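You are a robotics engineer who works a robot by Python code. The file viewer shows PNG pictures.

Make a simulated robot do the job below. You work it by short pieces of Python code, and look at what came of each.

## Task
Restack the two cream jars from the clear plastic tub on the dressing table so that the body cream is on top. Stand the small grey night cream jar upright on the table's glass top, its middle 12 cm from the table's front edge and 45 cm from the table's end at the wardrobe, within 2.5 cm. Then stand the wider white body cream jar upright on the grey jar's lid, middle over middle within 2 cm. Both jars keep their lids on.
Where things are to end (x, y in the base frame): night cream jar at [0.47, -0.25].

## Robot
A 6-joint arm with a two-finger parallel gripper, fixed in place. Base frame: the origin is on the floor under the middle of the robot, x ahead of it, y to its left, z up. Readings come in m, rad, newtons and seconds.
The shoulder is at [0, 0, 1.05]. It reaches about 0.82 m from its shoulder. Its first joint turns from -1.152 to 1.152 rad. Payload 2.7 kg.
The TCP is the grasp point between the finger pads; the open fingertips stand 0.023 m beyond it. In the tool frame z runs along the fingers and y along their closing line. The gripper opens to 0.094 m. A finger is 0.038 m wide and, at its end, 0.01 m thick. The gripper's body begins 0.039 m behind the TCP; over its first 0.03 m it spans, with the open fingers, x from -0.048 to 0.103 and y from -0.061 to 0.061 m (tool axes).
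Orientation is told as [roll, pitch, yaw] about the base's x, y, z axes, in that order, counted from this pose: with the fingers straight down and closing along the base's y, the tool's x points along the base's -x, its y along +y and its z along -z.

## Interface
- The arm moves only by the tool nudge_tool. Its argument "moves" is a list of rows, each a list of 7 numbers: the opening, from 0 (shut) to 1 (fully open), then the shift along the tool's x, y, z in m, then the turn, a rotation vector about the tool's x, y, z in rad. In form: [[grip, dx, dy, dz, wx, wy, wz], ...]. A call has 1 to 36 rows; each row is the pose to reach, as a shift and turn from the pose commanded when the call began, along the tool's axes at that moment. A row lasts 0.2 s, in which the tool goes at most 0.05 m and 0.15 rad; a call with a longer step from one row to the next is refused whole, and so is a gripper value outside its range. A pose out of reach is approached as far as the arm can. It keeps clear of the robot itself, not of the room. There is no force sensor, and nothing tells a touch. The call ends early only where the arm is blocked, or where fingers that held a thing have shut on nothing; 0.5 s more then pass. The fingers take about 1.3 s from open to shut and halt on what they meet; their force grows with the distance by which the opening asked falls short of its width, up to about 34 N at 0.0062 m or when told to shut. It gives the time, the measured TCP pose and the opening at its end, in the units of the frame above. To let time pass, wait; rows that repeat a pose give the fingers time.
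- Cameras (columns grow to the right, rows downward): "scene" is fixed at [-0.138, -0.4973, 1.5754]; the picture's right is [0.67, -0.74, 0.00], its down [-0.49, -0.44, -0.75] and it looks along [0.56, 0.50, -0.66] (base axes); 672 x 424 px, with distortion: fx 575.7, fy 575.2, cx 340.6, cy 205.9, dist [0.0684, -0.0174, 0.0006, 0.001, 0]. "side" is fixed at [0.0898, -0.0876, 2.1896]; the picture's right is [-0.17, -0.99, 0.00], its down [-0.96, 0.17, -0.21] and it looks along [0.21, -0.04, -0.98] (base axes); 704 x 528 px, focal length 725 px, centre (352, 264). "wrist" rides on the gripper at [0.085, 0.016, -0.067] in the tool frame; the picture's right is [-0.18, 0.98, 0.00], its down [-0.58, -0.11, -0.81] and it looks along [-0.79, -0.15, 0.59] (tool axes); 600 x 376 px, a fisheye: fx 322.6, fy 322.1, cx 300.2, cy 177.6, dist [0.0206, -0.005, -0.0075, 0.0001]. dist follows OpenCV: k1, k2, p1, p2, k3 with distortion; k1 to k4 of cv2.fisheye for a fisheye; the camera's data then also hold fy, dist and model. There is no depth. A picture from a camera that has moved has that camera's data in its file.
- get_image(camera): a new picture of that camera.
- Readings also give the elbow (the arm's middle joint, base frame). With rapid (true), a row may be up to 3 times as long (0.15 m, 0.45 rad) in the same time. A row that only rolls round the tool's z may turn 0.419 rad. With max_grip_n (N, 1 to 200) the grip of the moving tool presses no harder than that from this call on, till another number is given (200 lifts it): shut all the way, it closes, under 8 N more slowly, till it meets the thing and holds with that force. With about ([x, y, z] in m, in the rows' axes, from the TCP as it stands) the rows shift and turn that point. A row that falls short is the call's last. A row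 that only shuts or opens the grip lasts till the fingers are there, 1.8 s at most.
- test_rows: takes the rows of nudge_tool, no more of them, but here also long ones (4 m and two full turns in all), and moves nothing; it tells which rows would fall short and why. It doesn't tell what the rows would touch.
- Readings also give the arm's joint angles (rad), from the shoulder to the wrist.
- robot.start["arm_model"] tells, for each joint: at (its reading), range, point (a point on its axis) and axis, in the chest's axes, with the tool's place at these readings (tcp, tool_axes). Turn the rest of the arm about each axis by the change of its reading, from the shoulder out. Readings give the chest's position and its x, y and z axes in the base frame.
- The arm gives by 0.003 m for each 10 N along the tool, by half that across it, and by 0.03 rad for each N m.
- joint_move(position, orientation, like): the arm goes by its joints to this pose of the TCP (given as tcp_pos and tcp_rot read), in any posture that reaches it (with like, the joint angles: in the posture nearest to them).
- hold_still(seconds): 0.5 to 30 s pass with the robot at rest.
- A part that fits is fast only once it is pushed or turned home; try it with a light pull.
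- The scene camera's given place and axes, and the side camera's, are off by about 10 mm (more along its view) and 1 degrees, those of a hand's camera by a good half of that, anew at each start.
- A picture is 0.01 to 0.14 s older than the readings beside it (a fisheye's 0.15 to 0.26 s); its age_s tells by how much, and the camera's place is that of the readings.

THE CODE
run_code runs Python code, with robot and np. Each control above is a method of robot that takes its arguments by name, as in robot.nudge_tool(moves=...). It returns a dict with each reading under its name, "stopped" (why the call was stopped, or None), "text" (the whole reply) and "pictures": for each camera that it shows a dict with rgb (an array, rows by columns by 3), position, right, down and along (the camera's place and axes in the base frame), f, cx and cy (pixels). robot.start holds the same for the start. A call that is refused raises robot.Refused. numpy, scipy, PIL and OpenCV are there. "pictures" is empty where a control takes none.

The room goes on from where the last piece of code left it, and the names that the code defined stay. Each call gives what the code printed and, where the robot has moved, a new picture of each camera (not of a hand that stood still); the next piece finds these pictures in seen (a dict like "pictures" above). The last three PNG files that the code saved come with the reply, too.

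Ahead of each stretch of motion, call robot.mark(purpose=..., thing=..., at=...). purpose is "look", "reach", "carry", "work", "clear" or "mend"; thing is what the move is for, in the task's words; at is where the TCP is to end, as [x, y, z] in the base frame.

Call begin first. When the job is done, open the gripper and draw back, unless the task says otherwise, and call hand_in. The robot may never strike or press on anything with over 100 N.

Request:
begin()

```text
The code runs in /workdir/runs/start0.
clock: 0.0
tcp_pos: [0.3236, 0.2006, 1.1601]
tcp_rot: [0.002, 0.0, 0.0]
gripper_width: 0.0941
joint angles: [-0.688, 0.093, 0.0, 1.672, 0.0, 1.377, 0.688]
elbow: [0.0437, 0.0372, 1.3642]
chest position: [0.0011, -0.0004, 1.0502]
chest axes: [[1.0, -0.0002, 0.0], [0.0002, 1.0, 0.0], [0.0, 0.0, 1.0]]
at 0 s; pictures: scene, wrist, side
```

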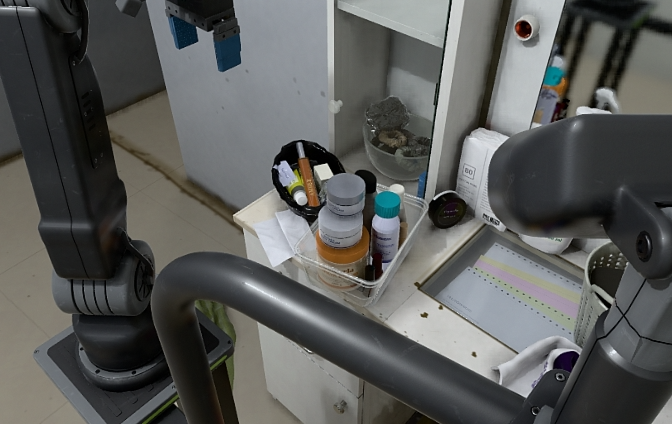

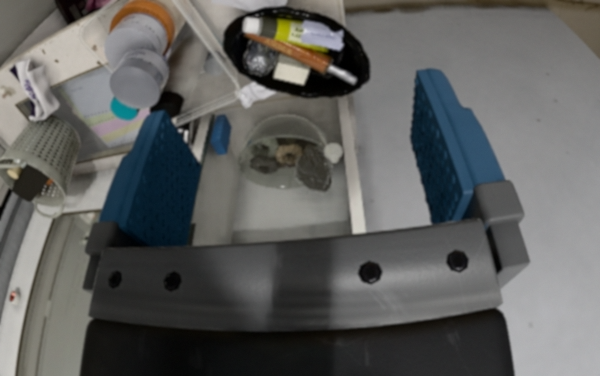

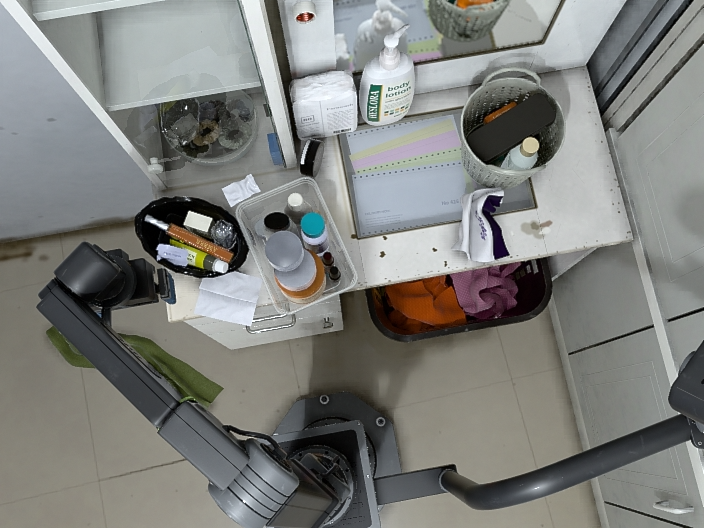

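```python
import cv2, json
from PIL import Image
s=robot.start
print({k:v for k,v in s.items() if k not in('pictures',)})
P=s['pictures']
for k,p in P.items():
    print(k,{a:b for a,b in p.items() if a!='rgb'})
def crop(p,x0,y0,x1,y1,sc,name):
    im=Image.fromarray(np.array(p['rgb'],dtype=np.uint8)[y0:y1,x0:x1]).resize(((x1-x0)*sc,(y1-y0)*sc),Image.BICUBIC); im.save(name)
crop(P['scene'],270,130,450,320,6,'a.png')
crop(P['side'],220,160,380,330,6,'b.png')
crop(P['wrist'],60,0,260,150,6,'c.png')
```

```text
{'stopped': None, 'text': 'clock: 0.0\ntcp_pos: [0.3236, 0.2006, 1.1601]\ntcp_rot: [0.002, 0.0, 0.0]\ngripper_width: 0.0941\njoint angles: [-0.688, 0.093, 0.0, 1.672, 0.0, 1.377, 0.688]\nelbow: [0.0437, 0.0372, 1.3642]\nchest position: [0.0011, -0.0004, 1.0502]\nchest axes: [[1.0, -0.0002, 0.0], [0.0002, 1.0, 0.0], [0.0, 0.0, 1.0]]', 'clock': 0.0, 'tcp_pos': [0.3236, 0.2006, 1.1601], 'tcp_rot': [0.002, 0.0, 0.0], 'gripper_width': 0.0941, 'joint angles': [-0.688, 0.093, 0.0, 1.672, 0.0, 1.377, 0.688], 'elbow': [0.0437, 0.0372, 1.3642], 'chest position': [0.0011, -0.0004, 1.0502], 'chest axes': [[1.0, -0.0002, 0.0], [0.0002, 1.0, 0.0], [0.0, 0.0, 1.0]], 'arm_model': {'at': [-0.68679, 0.0925, 0.0, 1.6715, 0.00087, 1.37619, 0.68714], 'range': [[-1.11701, 1.11701], [-1.46608, 2.05949], [0.0, 0.0], [0.03491, 2.56563], [-2.86234, 2.86234], [-2.00713, 2.00713], [-3.00197, 3.00197]], 'point': [[0.0, 0.0, -0.117], [0.0, 0.0, 0.0], [0.0069, 0.0056, 0.0956], [0.0446, 0.0366, 0.316], [0.1265, 0.1037, 0.3241], [0.3224, 0.2015, 0.2822], [0.3225, 0.2016, 0.2172]], 'axis': [[0.0, 0.0, -1.0], [-0.6341, 0.7733, 0.0], [0.0, 0.0, 0.0], [-0.6341, 0.7733, 0.0], [0.7589, 0.6223, -0.192], [-0.6339, 0.7734, 0.0008], [0.0005, 0.0014, -1.0]], 'slides': [False, False, False, False, False, False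, False], 'tcp': [0.3225, 0.2018, 0.1102], 'tool_axes': [[-1.0, 0.0005, -0.0005], [0.0005, 1.0, 0.0014], [0.0005, 0.0014, -1.0]]}}
scene {'position': array([-0.138 , -0.4973,  1.5754]), 'right': array([ 0.6694, -0.7429,  0.    ]), 'down': array([-0.4928, -0.444 , -0.7484]), 'along': array([ 0.556 ,  0.501 , -0.6633]), 'f': 575.7, 'cx': 340.6, 'cy': 205.9, 'fy': 575.2, 'dist': array([ 0.0684, -0.0174,  0.0006,  0.001 ,  0.    ]), 'model': 'radial', 'age_s': 0.026}
wrist {'position': array([0.2391, 0.2174, 1.2276]), 'right': array([0.1854, 0.9827, 0.0011]), 'down': array([ 0.5804, -0.1104,  0.8067]), 'along': array([ 0.7929, -0.1488, -0.5908]), 'f': 322.6, 'cx': 300.2, 'cy': 177.6, 'fy': 322.1, 'dist': array([ 0.0206, -0.005 , -0.0075,  0.0001]), 'model': 'fisheye', 'age_s': 0.239}
side {'position': array([ 0.0898, -0.0876,  2.1896]), 'right': array([-0.1714, -0.9852,  0.    ]), 'down': array([-0.9627,  0.1675, -0.2124]), 'along': array([ 0.2093, -0.0364, -0.9772]), 'f': 725.3, 'cx': 352.0, 'cy': 264.0, 'age_s': 0.024}
at 0 s; pictures: a.png, b.png, c.png
```

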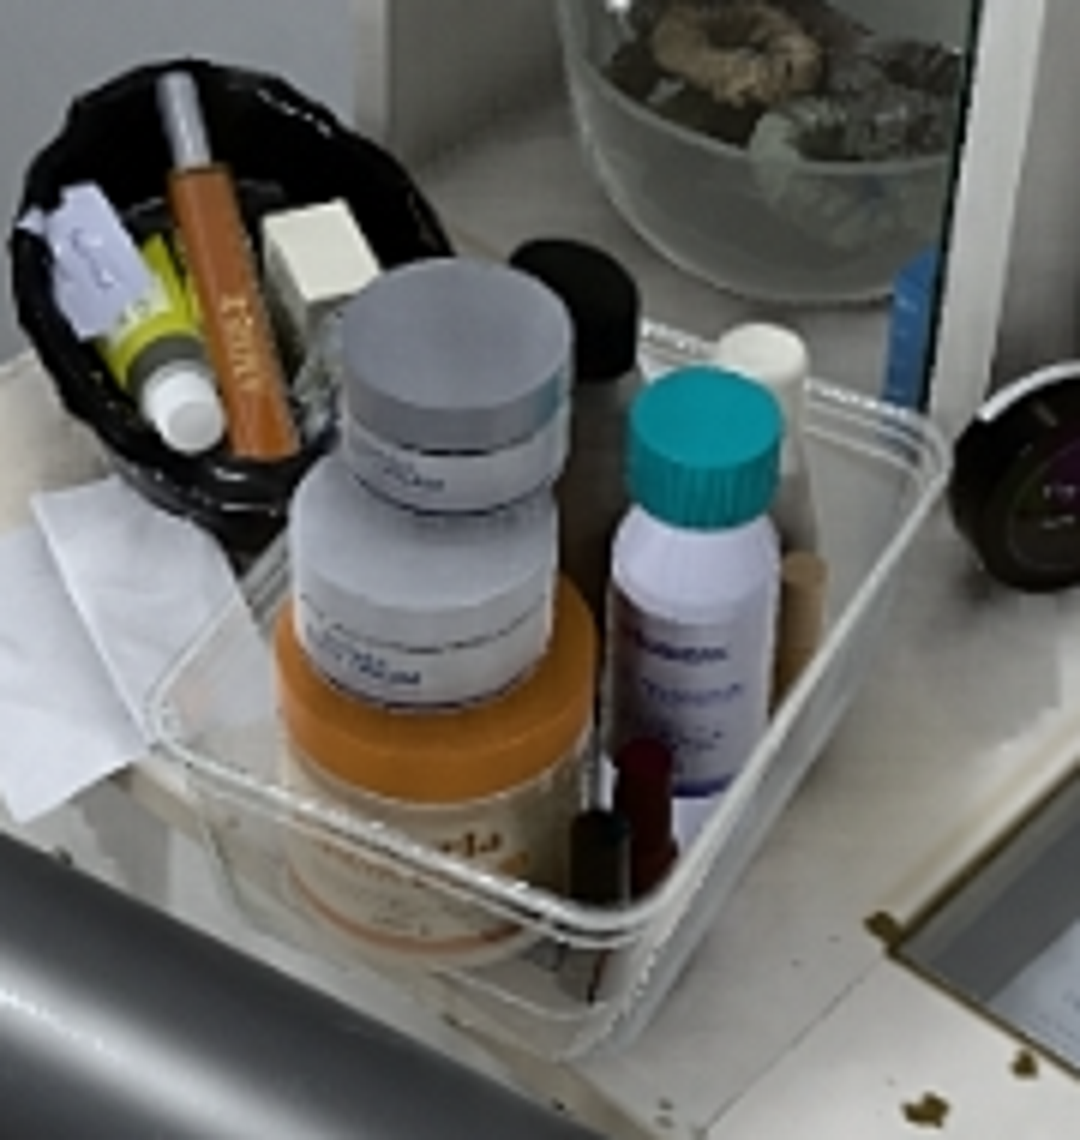

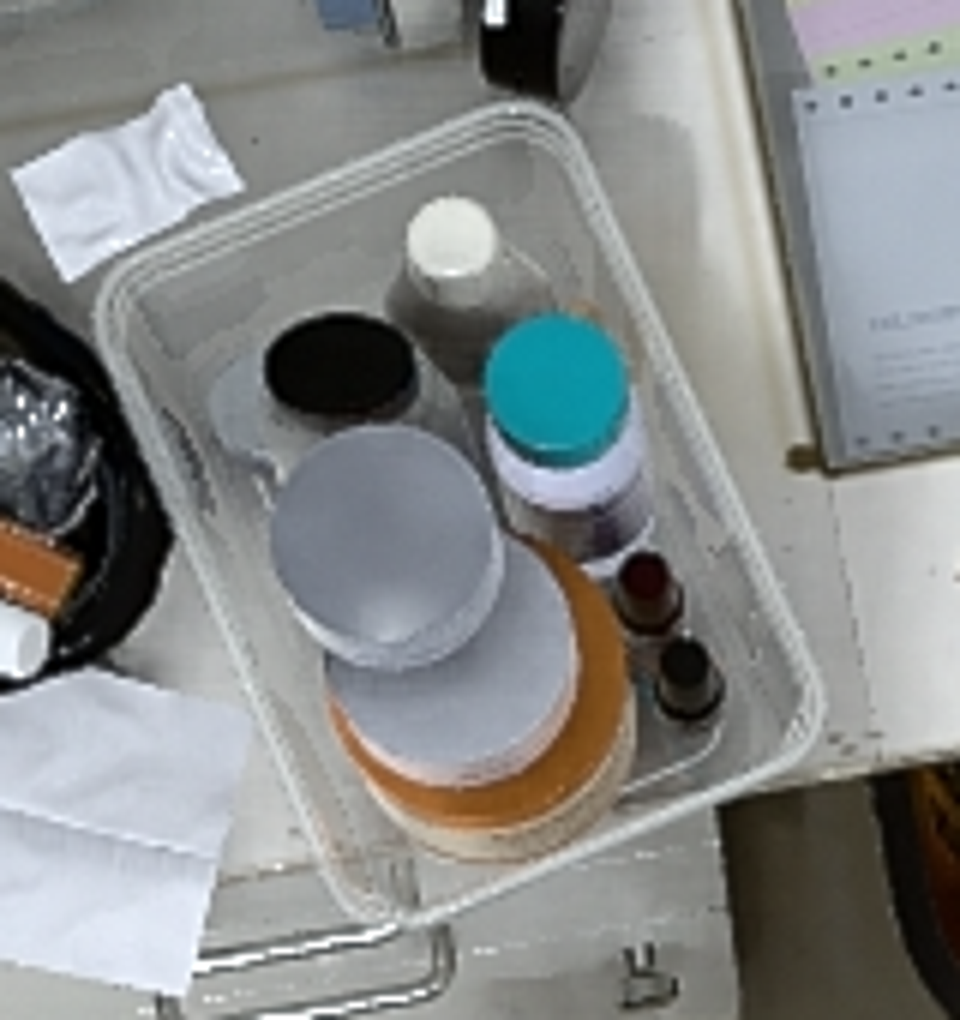

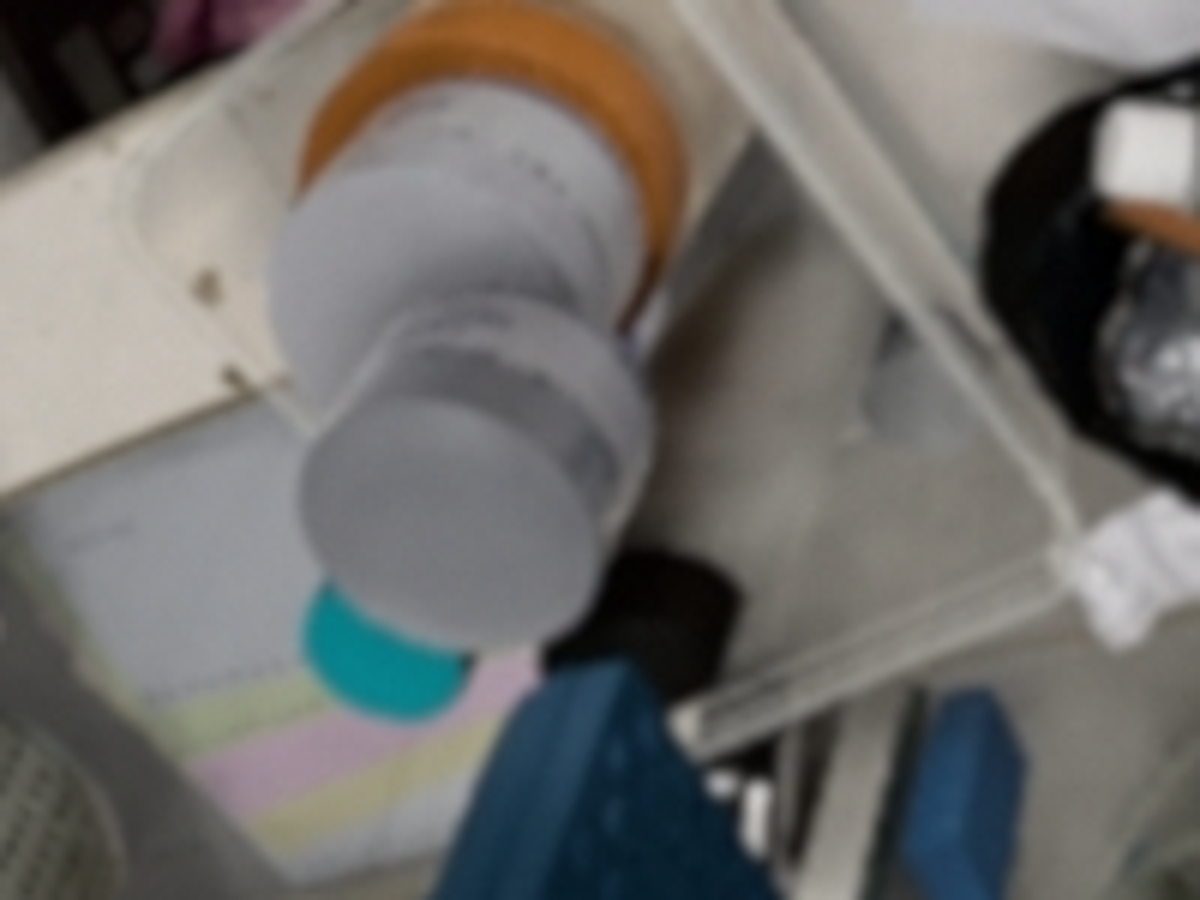

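```python
from scipy.optimize import least_squares
from scipy.spatial.transform import Rotation as Rot
def Rm(p): return np.array([p['right'],p['down'],p['along']],float)
def K(p): return np.array([[p['f'],0,p['cx']],[0,p.get('fy',p['f']),p['cy']],[0,0,1.]])
def ray(p,u,v):
    pt=np.array([[[u,v]]],float)
    m=p.get('model')
    if m=='fisheye': n=cv2.fisheye.undistortPoints(pt,K(p),np.array(p['dist'],float))[0,0]
    elif m=='radial': n=cv2.undistortPoints(pt,K(p),np.array(p['dist'],float))[0,0]
    else: n=np.array([(u-p['cx'])/p['f'],(v-p['cy'])/p['f']])
    d=Rm(p).T@np.array([n[0],n[1],1.]); return np.array(p['position'],float),d/np.linalg.norm(d)
def proj(p,X):
    X=np.atleast_2d(np.array(X,float)); c=(X-np.array(p['position']))@Rm(p).T
    m=p.get('model')
    if m=='fisheye':
        r=np.hypot(c[:,0],c[:,1]); th=np.arctan2(r,c[:,2]); k=p['dist']
        td=th*(1+k[0]*th**2+k[1]*th**4+k[2]*th**6+k[3]*th**8)
        return np.c_[p['cx']+p['f']*td*c[:,0]/r,p['cy']+p['fy']*td*c[:,1]/r]
    if m=='radial': return cv2.projectPoints(c,np.zeros(3),np.zeros(3),K(p),np.array(p['dist'],float))[0][:,0]
    return np.c_[p['cx']+p['f']*c[:,0]/c[:,2],p['cy']+p['f']*c[:,1]/c[:,2]]
def tri(obs):
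    A=np.zeros((3,3));b=np.zeros(3);rs=[]
    for p,u,v in obs:
        o,d=ray(p,u,v);M=np.eye(3)-np.outer(d,d);A+=M;b+=M@o;rs.append((o,M))
    X=np.linalg.solve(A,b); return X.round(4),[round(float(np.linalg.norm(M@(X-o))),4) for o,M in rs]
def onz(p,u,v,z):
    o,d=ray(p,u,v); return (o+d*(z-o[2])/d[2]).round(4)
A_=lambda x,y:(P['scene'],270+(x+.5)/6-.5,130+(y+.5)/6-.5)
B_=lambda x,y:(P['side'],220+(x+.5)/6-.5,160+(y+.5)/6-.5)
C_=lambda x,y:(P['wrist'],60+(x+.5)/6-.5,0+(y+.5)/6-.5)
print('grey',tri([A_(457,333),B_(386,533)]),tri([A_(457,333),B_(386,533),C_(450,524)]),tri([A_(457,333),C_(450,524)]))
print('teal',tri([A_(706,417),B_(555,386)]),tri([A_(706,417),B_(555,386),C_(388,645)]))
print('black',tri([A_(573,278),B_(340,362)]))
print('whitecap',tri([A_(763,349),B_(451,234)]))
print('white',tri([A_(424,522),B_(452,648)]))
print('spot',tri([A_(883,927),B_(800,458)]))
print('glass corner',tri([A_(893,948),B_(829,473)]))
crop(P['scene'],390,200,620,400,5,'a.png')
crop(P['side'],320,90,560,300,5,'b.png')
crop(P['wrist'],0,0,200,220,5,'c.png')
```

```text
grey (array([ 0.3958, -0.0243,  0.9874]), [0.0024, 0.0024]) (array([ 0.4068, -0.0121,  0.9586]), [0.013, 0.0105, 0.011]) (array([ 0.4106, -0.0056,  0.9584]), [0.0103, 0.0103])
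teal (array([ 0.4371, -0.0782,  0.9624]), [0.0022, 0.0022]) (array([ 0.4494, -0.0678,  0.932 ]), [0.0136, 0.0101, 0.0113])
black (array([ 0.4531, -0.0176,  0.9688]), [0.002, 0.002])
whitecap (array([ 0.4961, -0.0545,  0.9368]), [0.0018, 0.0018])
white (array([ 0.3695, -0.0358,  0.9436]), [0.0026, 0.0026])
spot (array([ 0.4425, -0.1514,  0.8054]), [0.0011, 0.0011])
glass corner (array([ 0.4351, -0.1598,  0.8092]), [0.0013, 0.0013])
at 0 s; pictures: a.png, b.png, c.png
```

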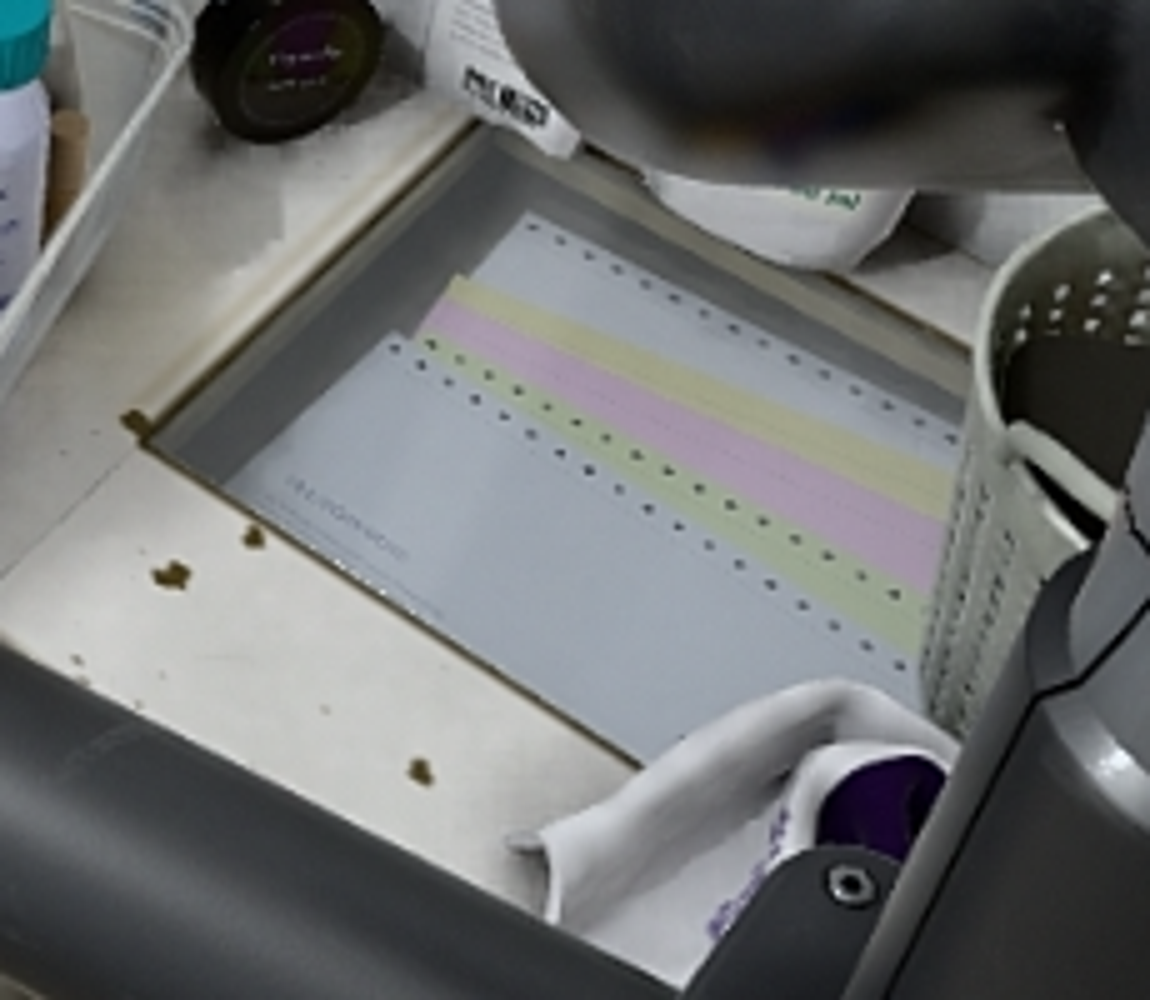

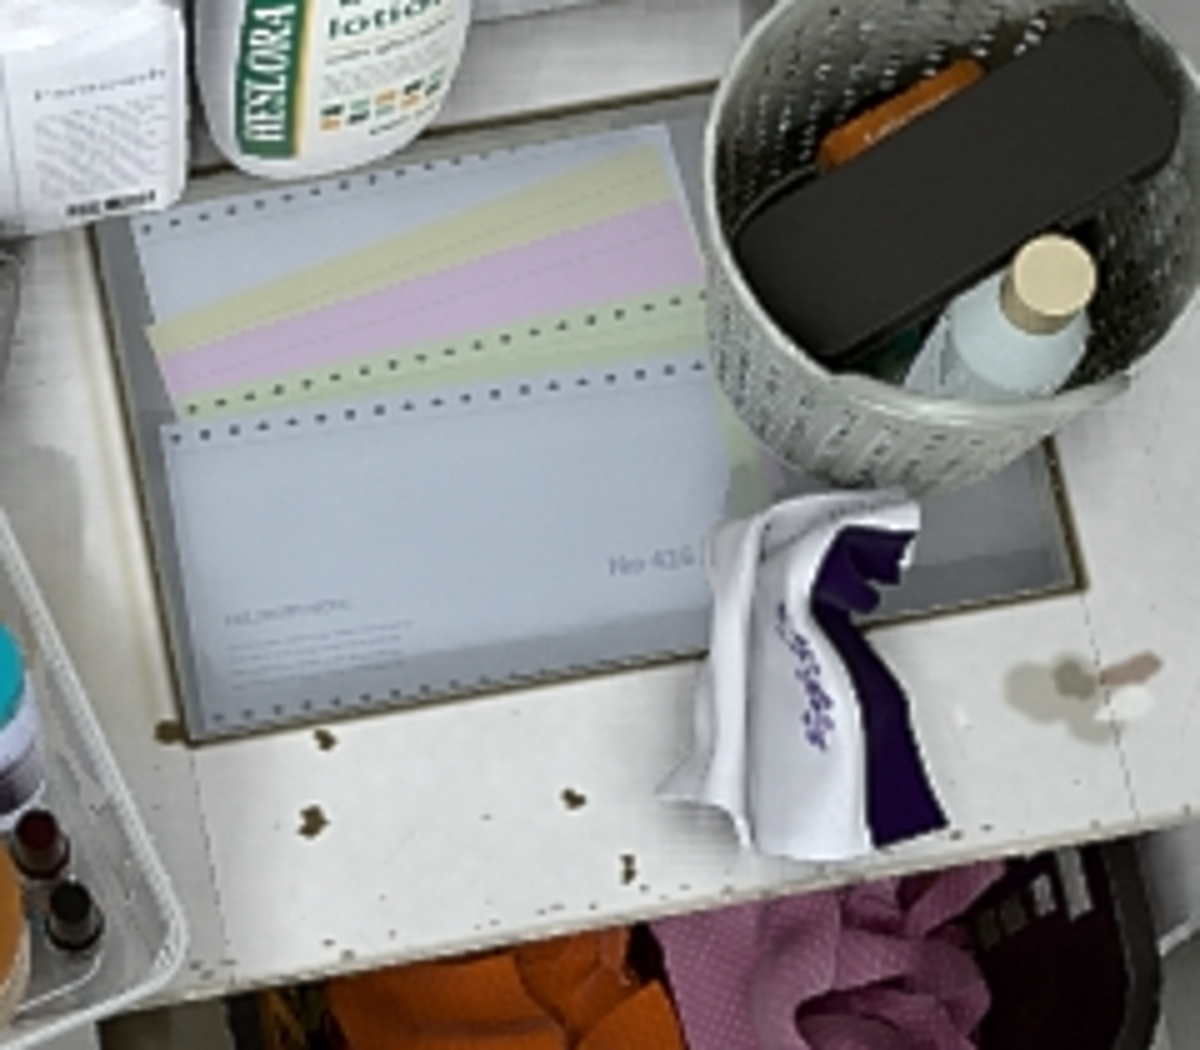

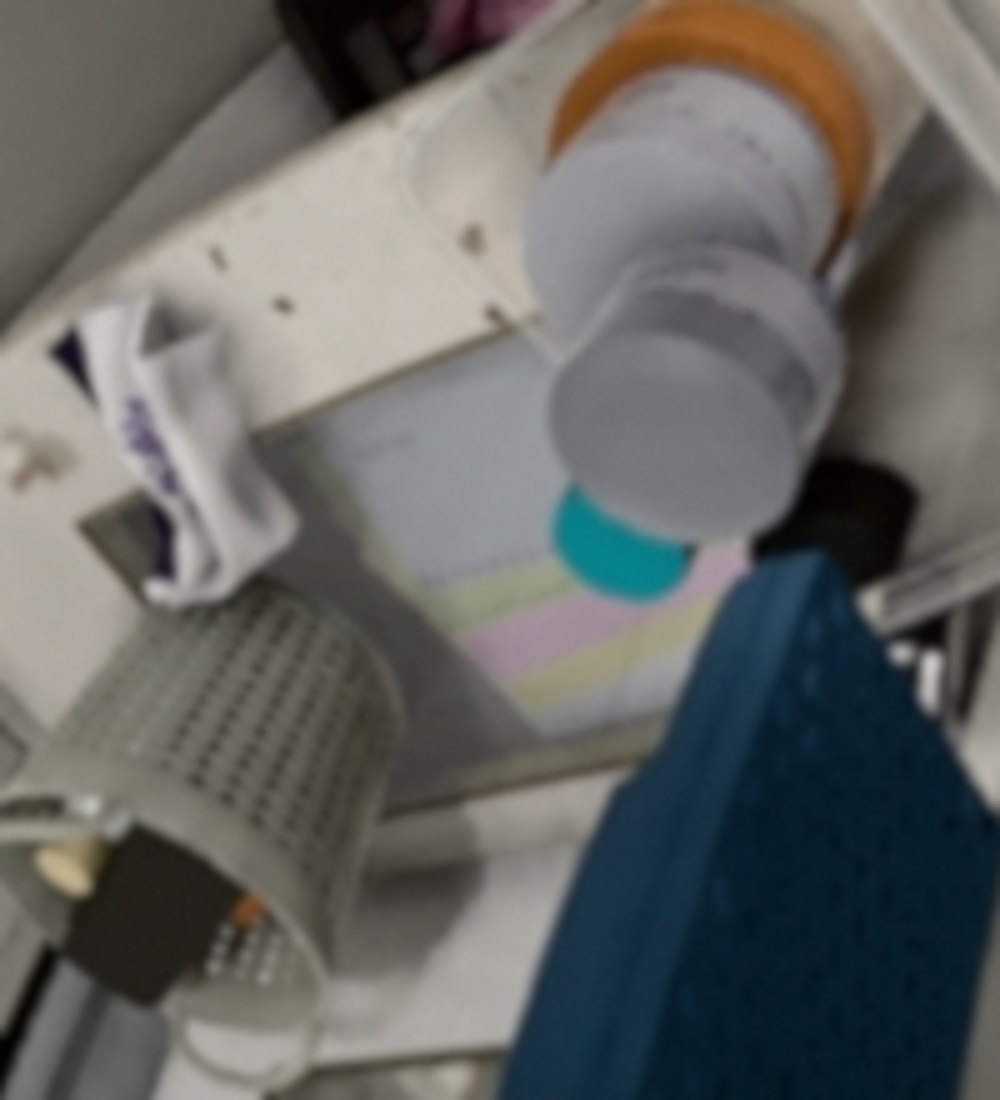

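```python
R0=np.diag([-1.,1,-1])
def Rtool(rpy): return Rot.from_euler('xyz',rpy).as_matrix()@R0
def tipcorners(st):
    w=st['gripper_width']/2;R=Rtool(st['tcp_rot']);t=np.array(st['tcp_pos'])
    return np.array([t+R@np.array([x,sg*(w+dy),0.023]) for sg in(-1,1) for dy in(0,.01) for x in(-.019,.019)])
def cropm(p,x0,y0,x1,y1,sc,name,pts=None,gam=1.0):
    a=np.array(p['rgb'],dtype=np.uint8)[y0:y1,x0:x1]
    a=(255*(a/255.)**gam).astype(np.uint8)
    im=np.array(Image.fromarray(a).resize(((x1-x0)*sc,(y1-y0)*sc),Image.BICUBIC))
    if pts is not None:
        for u,v in proj(p,pts):
            cv2.circle(im,(int(round((u-x0+.5)*sc-.5)),int(round((v-y0+.5)*sc-.5))),2,(255,0,0),-1)
    Image.fromarray(im).save(name)
T=tipcorners(s)
cropm(P['scene'],150,0,260,85,10,'a.png',T,.7)
cropm(P['side'],120,245,210,325,10,'b.png',T,.7)
cropm(P['wrist'],0,0,600,376,2,'c.png',T,.7)
print(proj(P['scene'],T),proj(P['wrist'],T))
```

```text
[[234.74197666  76.63798992]
 [215.0514669   85.97289118]
 [239.05350311  78.86451749]
 [219.36411762  88.30960043]
 [196.2893685   56.75457173]
 [176.62488786  65.13447124]
 [192.41393975  54.7481524 ]
 [172.75574969  63.03457653]] [[205.88513935 164.71576468]
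 [167.95665315 104.55859772]
 [187.18498061 167.29744192]
 [147.08433393 109.5204791 ]
 [415.19168277 139.5248426 ]
 [422.67484083  65.71741695]
 [437.32380597 137.26132343]
 [449.64414141  63.91527196]]
at 0 s; pictures: a.png, b.png, c.png
```

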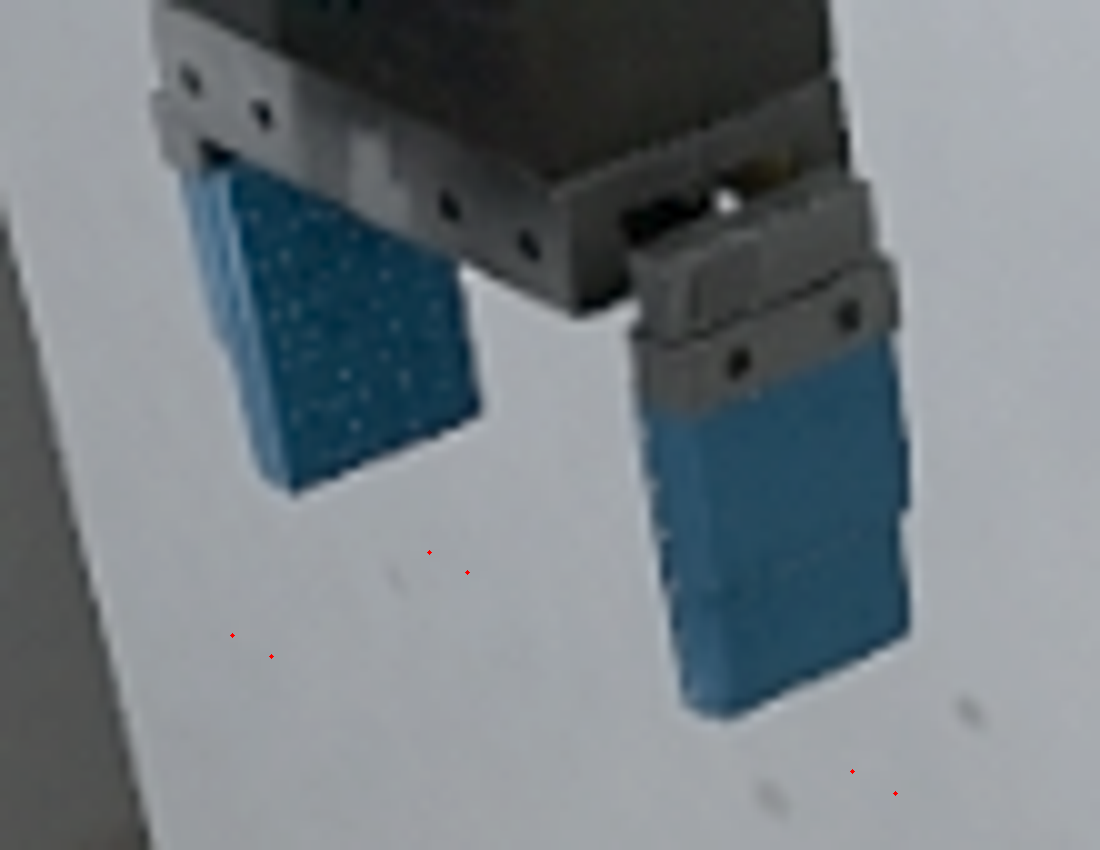

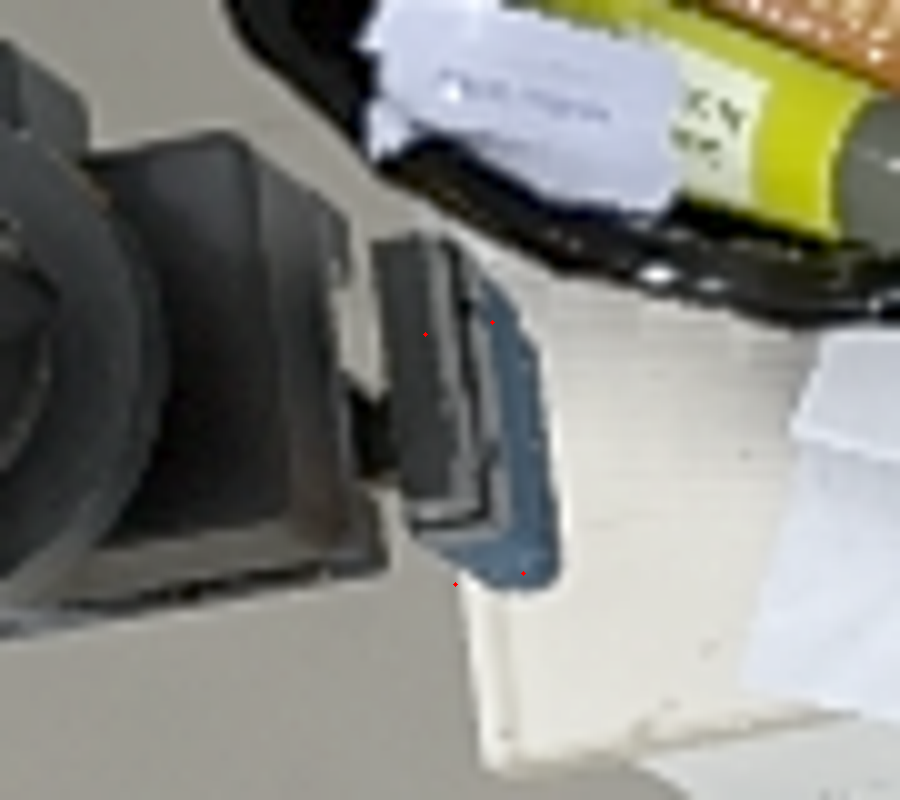

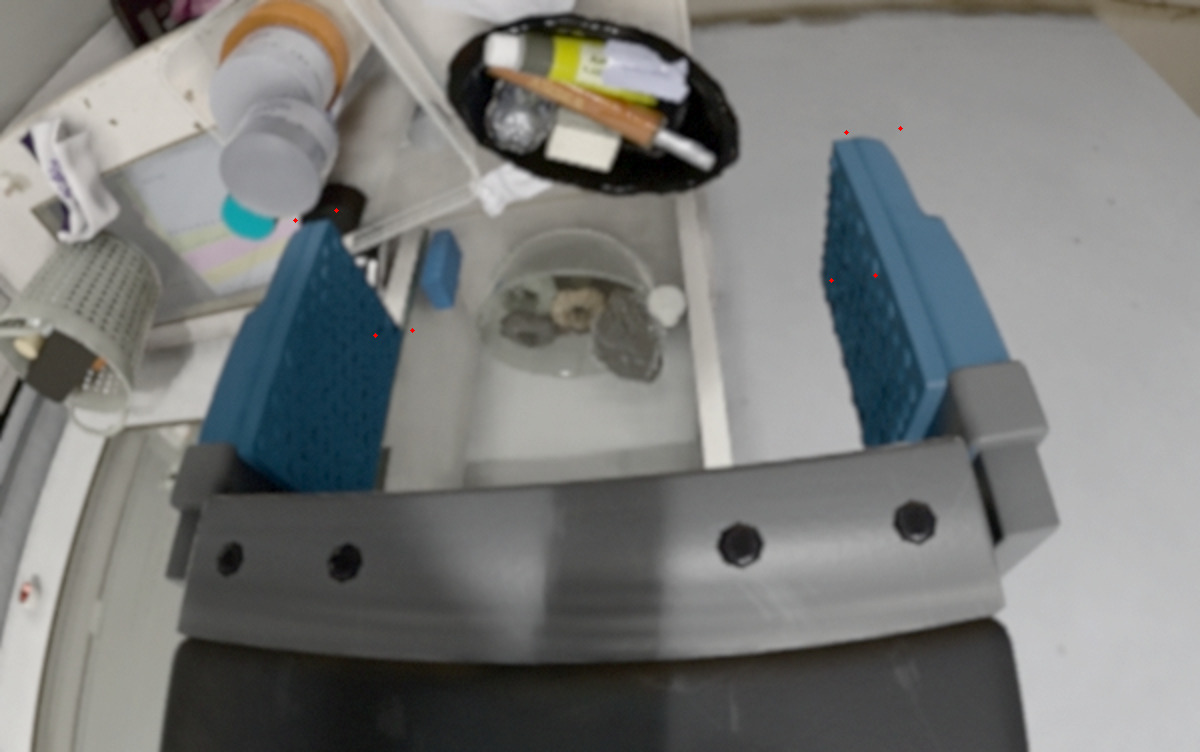

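```python
def px(x0,y0,sc): return lambda x,y:(x0+(x+.5)/sc-.5,y0+(y+.5)/sc-.5)
def corr(p,c):
    q=dict(p);R=Rm(p);u,_,vt=np.linalg.svd(R);R=u@vt
    q['position']=np.array(p['position'])+R.T@c[:3]
    R2=Rot.from_rotvec(c[3:6]).as_matrix().T@R
    q['right'],q['down'],q['along']=R2;return q
V={'sc0':('scene',P['scene']),'sd0':('side',P['side']),'w0':('wrist',P['wrist'])}
OBS=[];KN=[]
def ob(n,v,uv,sg=.6): OBS.append((n,v,np.array(uv),sg))
def kn(X,v,uv,sg): KN.append((np.array(X),v,np.array(uv),sg))
a=px(150,0,10)
for i,uv in {4:(483,413),5:(292,497),7:(256,477),1:(683,706),3:(724,724),2:(912,634)}.items(): kn(T[i],'sc0',a(*uv),1.2)
a=px(0,0,2)
for i,uv in {0:(402,328),1:(331,218),3:(296,226),4:(823,277),5:(835,140),7:(886,138)}.items(): kn(T[i],'w0',a(*uv),2.5)
a=px(120,245,10)
kn(T[3],'sd0',a(562,588),1.);kn(T[2],'sd0',a(533,335),1.5)
a=px(390,200,5);b=px(320,90,5);c=px(0,0,5)
for n,(u1,u2,u3) in dict(A=((172,575),(313,821),(472,239)),B=((254,537),(324,739),(494,316)),C=((420,771),(573,798),(283,304)),D=(None,(628,868),(218,258)),E=((134,421),(168,732),None),FL=((146,444),(191,745),None),FR=(None,(1085,587),(78,524)),cap=(None,(1055,275),(62,872)),h1=((395,348),(176,437),None),h2=((431,344),(192,408),None),h3=((532,227),(147,229),None)).items():
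    for v,f,u in(('sc0',a,u1),('sd0',b,u2),('w0',c,u3)):
        if u: ob(n,v,f(*u))
a=px(270,130,6);b=px(220,160,6);c=px(60,0,6)
for n,(u1,u2,u3) in dict(grey=((457,333),(386,533),(450,524)),teal=((706,417),(555,386),(386,647)),black=((573,278),(340,362),None),wcap=((763,349),(451,234),None),white=((424,522),(452,648),None)).items():
    for v,f,u in(('sc0',a,u1),('sd0',b,u2),('w0',c,u3)):
        if u: ob(n,v,f(*u),.8)
FLAT=['A','B','C','D','E','FL','FR']
def BA(verbose=True):
    names=sorted({o[0] for o in OBS});cams=['scene','side','wrist']
    X0=[tri([(V[v][1],*uv) for n2,v,uv,_ in OBS if n2==n])[0] for n in names]
    x0=np.r_[np.zeros(18),0.78,np.ravel(X0)]
    pri=np.array([.008,.008,.015,.013,.013,.013]*2+[.004,.004,.006,.008,.008,.008])
    def res(x):
        C={v:corr(p,x[6*cams.index(k):][:6]) for v,(k,p) in V.items()}
        X=dict(zip(names,x[19:].reshape(-1,3)));r=[x[:18]/pri]
        for n,v,uv,sg in OBS: r.append((proj(C[v],X[n])[0]-uv)/sg)
        for Y,v,uv,sg in KN: r.append((proj(C[v],Y)[0]-uv)/sg)
        r.append([(X[n][2]-x[18])/.001 for n in FLAT])
        return np.concatenate(r)
    o=least_squares(res,x0,x_scale=.01);sd=np.sqrt(np.diag(np.linalg.inv(o.jac.T@o.jac)))
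    print('cost',2*o.cost,len(o.fun)-len(x0),'table z',o.x[18].round(4),sd[18].round(4));print(o.x[:18].reshape(3,6).round(4))
    X=dict(zip(names,o.x[19:].reshape(-1,3)))
    for n,e in zip(names,sd[19:].reshape(-1,3)): print(n,X[n].round(4),e.round(4))
    r=o.fun[18:18+2*(len(OBS)+len(KN))].reshape(-1,2)
    print([(o_[0],o_[1],ri.round(1)) for o_,ri in zip(OBS+KN,r) if np.hypot(*ri)>1.8])
    return {k:o.x[6*i:6*i+6] for i,k in enumerate(cams)},X
CC,X=BA()
sd=corr(P['side'],CC['side']);zt=X['A'][2]
for uv in[(372,287),(450,274),(550,256.5),(632,240),(587,68)]: print(uv,onz(sd,*uv,zt))
```

```text
cost 15.693742960881625 60 table z 0.7516 0.0059
[[-0.0005  0.0089 -0.0021 -0.0155 -0.0019 -0.0071]
 [-0.003  -0.0016  0.0041 -0.     -0.0035  0.0015]
 [ 0.0016 -0.0009 -0.0023 -0.0033  0.0001  0.0002]]
A [ 0.4107 -0.1973  0.7517] [0.0034 0.0041 0.0059]
B [ 0.4439 -0.2084  0.7517] [0.0036 0.0042 0.0059]
C [ 0.4019 -0.303   0.7517] [0.0037 0.0051 0.006 ]
D [ 0.3699 -0.3195  0.7517] [0.0036 0.0053 0.006 ]
E [ 0.4576 -0.1458  0.7515] [0.0036 0.0038 0.006 ]
FL [ 0.4513 -0.1549  0.7515] [0.0036 0.0038 0.006 ]
FR [ 0.4535 -0.5278  0.7514] [0.0048 0.0075 0.0061]
black [ 0.4673 -0.0067  0.9239] [0.003  0.0026 0.0042]
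cap [ 0.5339 -0.4958  0.9088] [0.0048 0.007  0.0055]
grey [ 0.4089 -0.0125  0.9413] [0.0022 0.0022 0.003 ]
h1 [ 0.6019 -0.1744  0.693 ] [0.0054 0.0045 0.0077]
h2 [ 0.6139 -0.1836  0.6925] [0.0055 0.0046 0.0078]
h3 [ 0.6991 -0.1786  0.6915] [0.0064 0.0047 0.0081]
teal [ 0.4515 -0.0691  0.9161] [0.0027 0.0027 0.0036]
wcap [ 0.5123 -0.0449  0.8902] [0.0036 0.0029 0.0048]
white [ 0.3812 -0.0254  0.897 ] [0.0026 0.0026 0.0044]
[]
(372, 287) [ 0.3472 -0.1648  0.7517]
(450, 274) [ 0.3462 -0.3245  0.7517]
(550, 256.5) [ 0.3467 -0.5312  0.7517]
(632, 240) [ 0.3514 -0.7033  0.7517]
(587, 68) [ 0.7377 -0.7044  0.7517]
at 0 s; pictures: none, as the robot has not moved
```

```python
cmd={'p':np.array(s['tcp_pos'],float),'R':Rtool(s['tcp_rot'])}
def rows_for(way,yaw,grip,vmax=.04,blend=0.0,nmin=2):
    pts=np.array([cmd['p']]+[np.array(w,float) for w in way])
    dense=[pts[0]]
    for i in range(1,len(pts)-1):
        a_,b_,c_=pts[i-1:i+2];la=np.linalg.norm(a_-b_);lc=np.linalg.norm(c_-b_)
        p0=b_+(a_-b_)/la*min(blend,la*.5);p1=b_+(c_-b_)/lc*min(blend,lc*.5)
        dense+=[(1-t)**2*p0+2*t*(1-t)*b_+t*t*p1 for t in np.linspace(0,1,12)]
    dense=np.array(dense+[pts[-1]]);L=np.r_[0,np.cumsum(np.linalg.norm(np.diff(dense,axis=0),axis=1))]
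    R1=Rtool([0,0,yaw]);rv=Rot.from_matrix(cmd['R'].T@R1).as_rotvec()
    n=max(nmin,int(np.ceil(1.5*L[-1]/vmax)),int(np.ceil(1.5*np.linalg.norm(rv)/.12)))
    rows=[]
    for t in np.arange(1,n+1)/n:
        f=3*t*t-2*t**3;p=np.array([np.interp(f*L[-1],L,dense[:,k]) for k in range(3)])
        rows.append([float(grip),*map(float,cmd['R'].T@(p-cmd['p'])),*map(float,rv*f)])
    return rows,pts[-1],R1
def go(way,yaw,grip,vmax=.04,blend=.03,extra=None,**kw):
    rows,p,R1=rows_for(way,yaw,grip,vmax,blend)
    if extra is not None: rows.append([extra]+rows[-1][1:])
    r=robot.nudge_tool(moves=rows,**kw);cmd['p']=p;cmd['R']=R1
    print(r['stopped'],r['text']);return r
YAW=-0.3
for tgt,y in(([.409,-.0125,1.0],YAW),([.409,-.0125,.927],YAW),([.381,-.025,.875],YAW),([.47,-.25,.78],-.1)):
    print(robot.test_rows(moves=rows_for([tgt],y,1)[0])['text'])
robot.mark(purpose='reach',thing='night cream jar',at=[.409,-.0125,1.0])
r1=go([[.409,-.0125,1.05],[.409,-.0125,1.0]],YAW,1,vmax=.045,blend=.06)
```

```text
every row is in reach
every row is in reach
every row is in reach
every row is in reach
None clock: 2.4
tcp_pos: [0.408, -0.011, 0.9999]
tcp_rot: [-0.003, 0.001, -0.303]
gripper_width: 0.0941
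joint angles: [-0.093, 0.339, 0.0, 1.878, 0.0, 0.929, 0.394]
elbow: [0.1311, 0.0127, 1.3433]
joints allow a turn about the tool's z of: [2.618, -3.316]
chest position: [0.0011, -0.0004, 1.0502]
chest axes: [[1.0, 0.0, 0.0], [0.0, 1.0, 0.0], [0.0, 0.0, 1.0]]
at 2 s; pictures: scene, wrist, side
```

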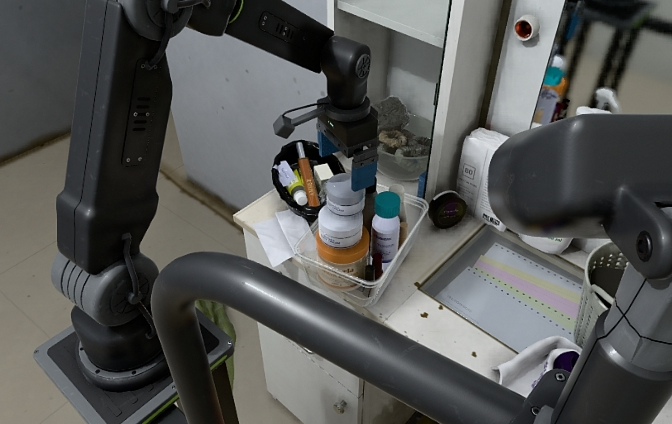

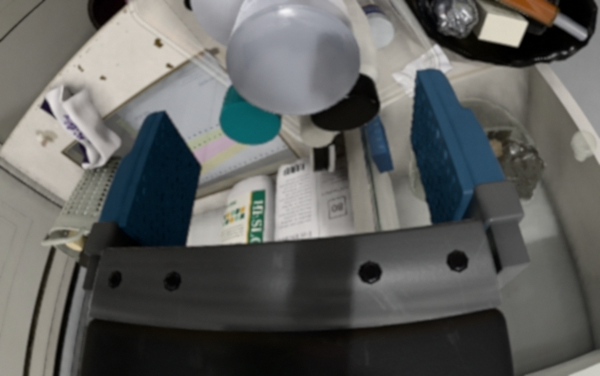

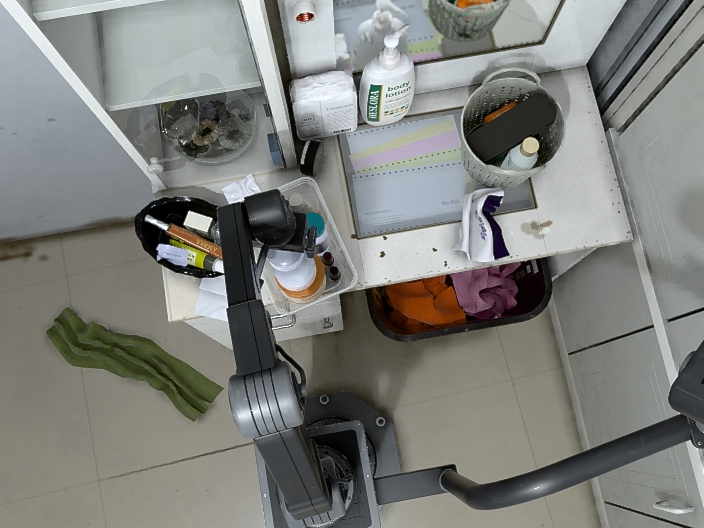

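```python
P1=dict(seen);T1=tipcorners(r1)
def circ(c,r,n=36): return np.array([[c[0]+r*np.cos(t),c[1]+r*np.sin(t),c[2]] for t in np.linspace(0,2*np.pi,n,endpoint=False)])
pts=np.r_[T1,circ(X['grey'],.034),circ(X['teal'],.021),np.array(list(X.values()))]
cropm(corr(P1['wrist'],CC['wrist']),190,0,410,160,6,'a.png',pts,.8)
cropm(corr(P1['wrist'],CC['wrist']),20,0,220,180,6,'b.png',pts,.8)
cropm(corr(P1['scene'],CC['scene']),300,130,410,260,9,'c.png',pts,.8)
print(P1['wrist']['position'],P1['wrist']['age_s'])
```

```text
[0.3324 0.0303 1.0677] 0.243
at 2 s; pictures: a.png, b.png, c.png
```

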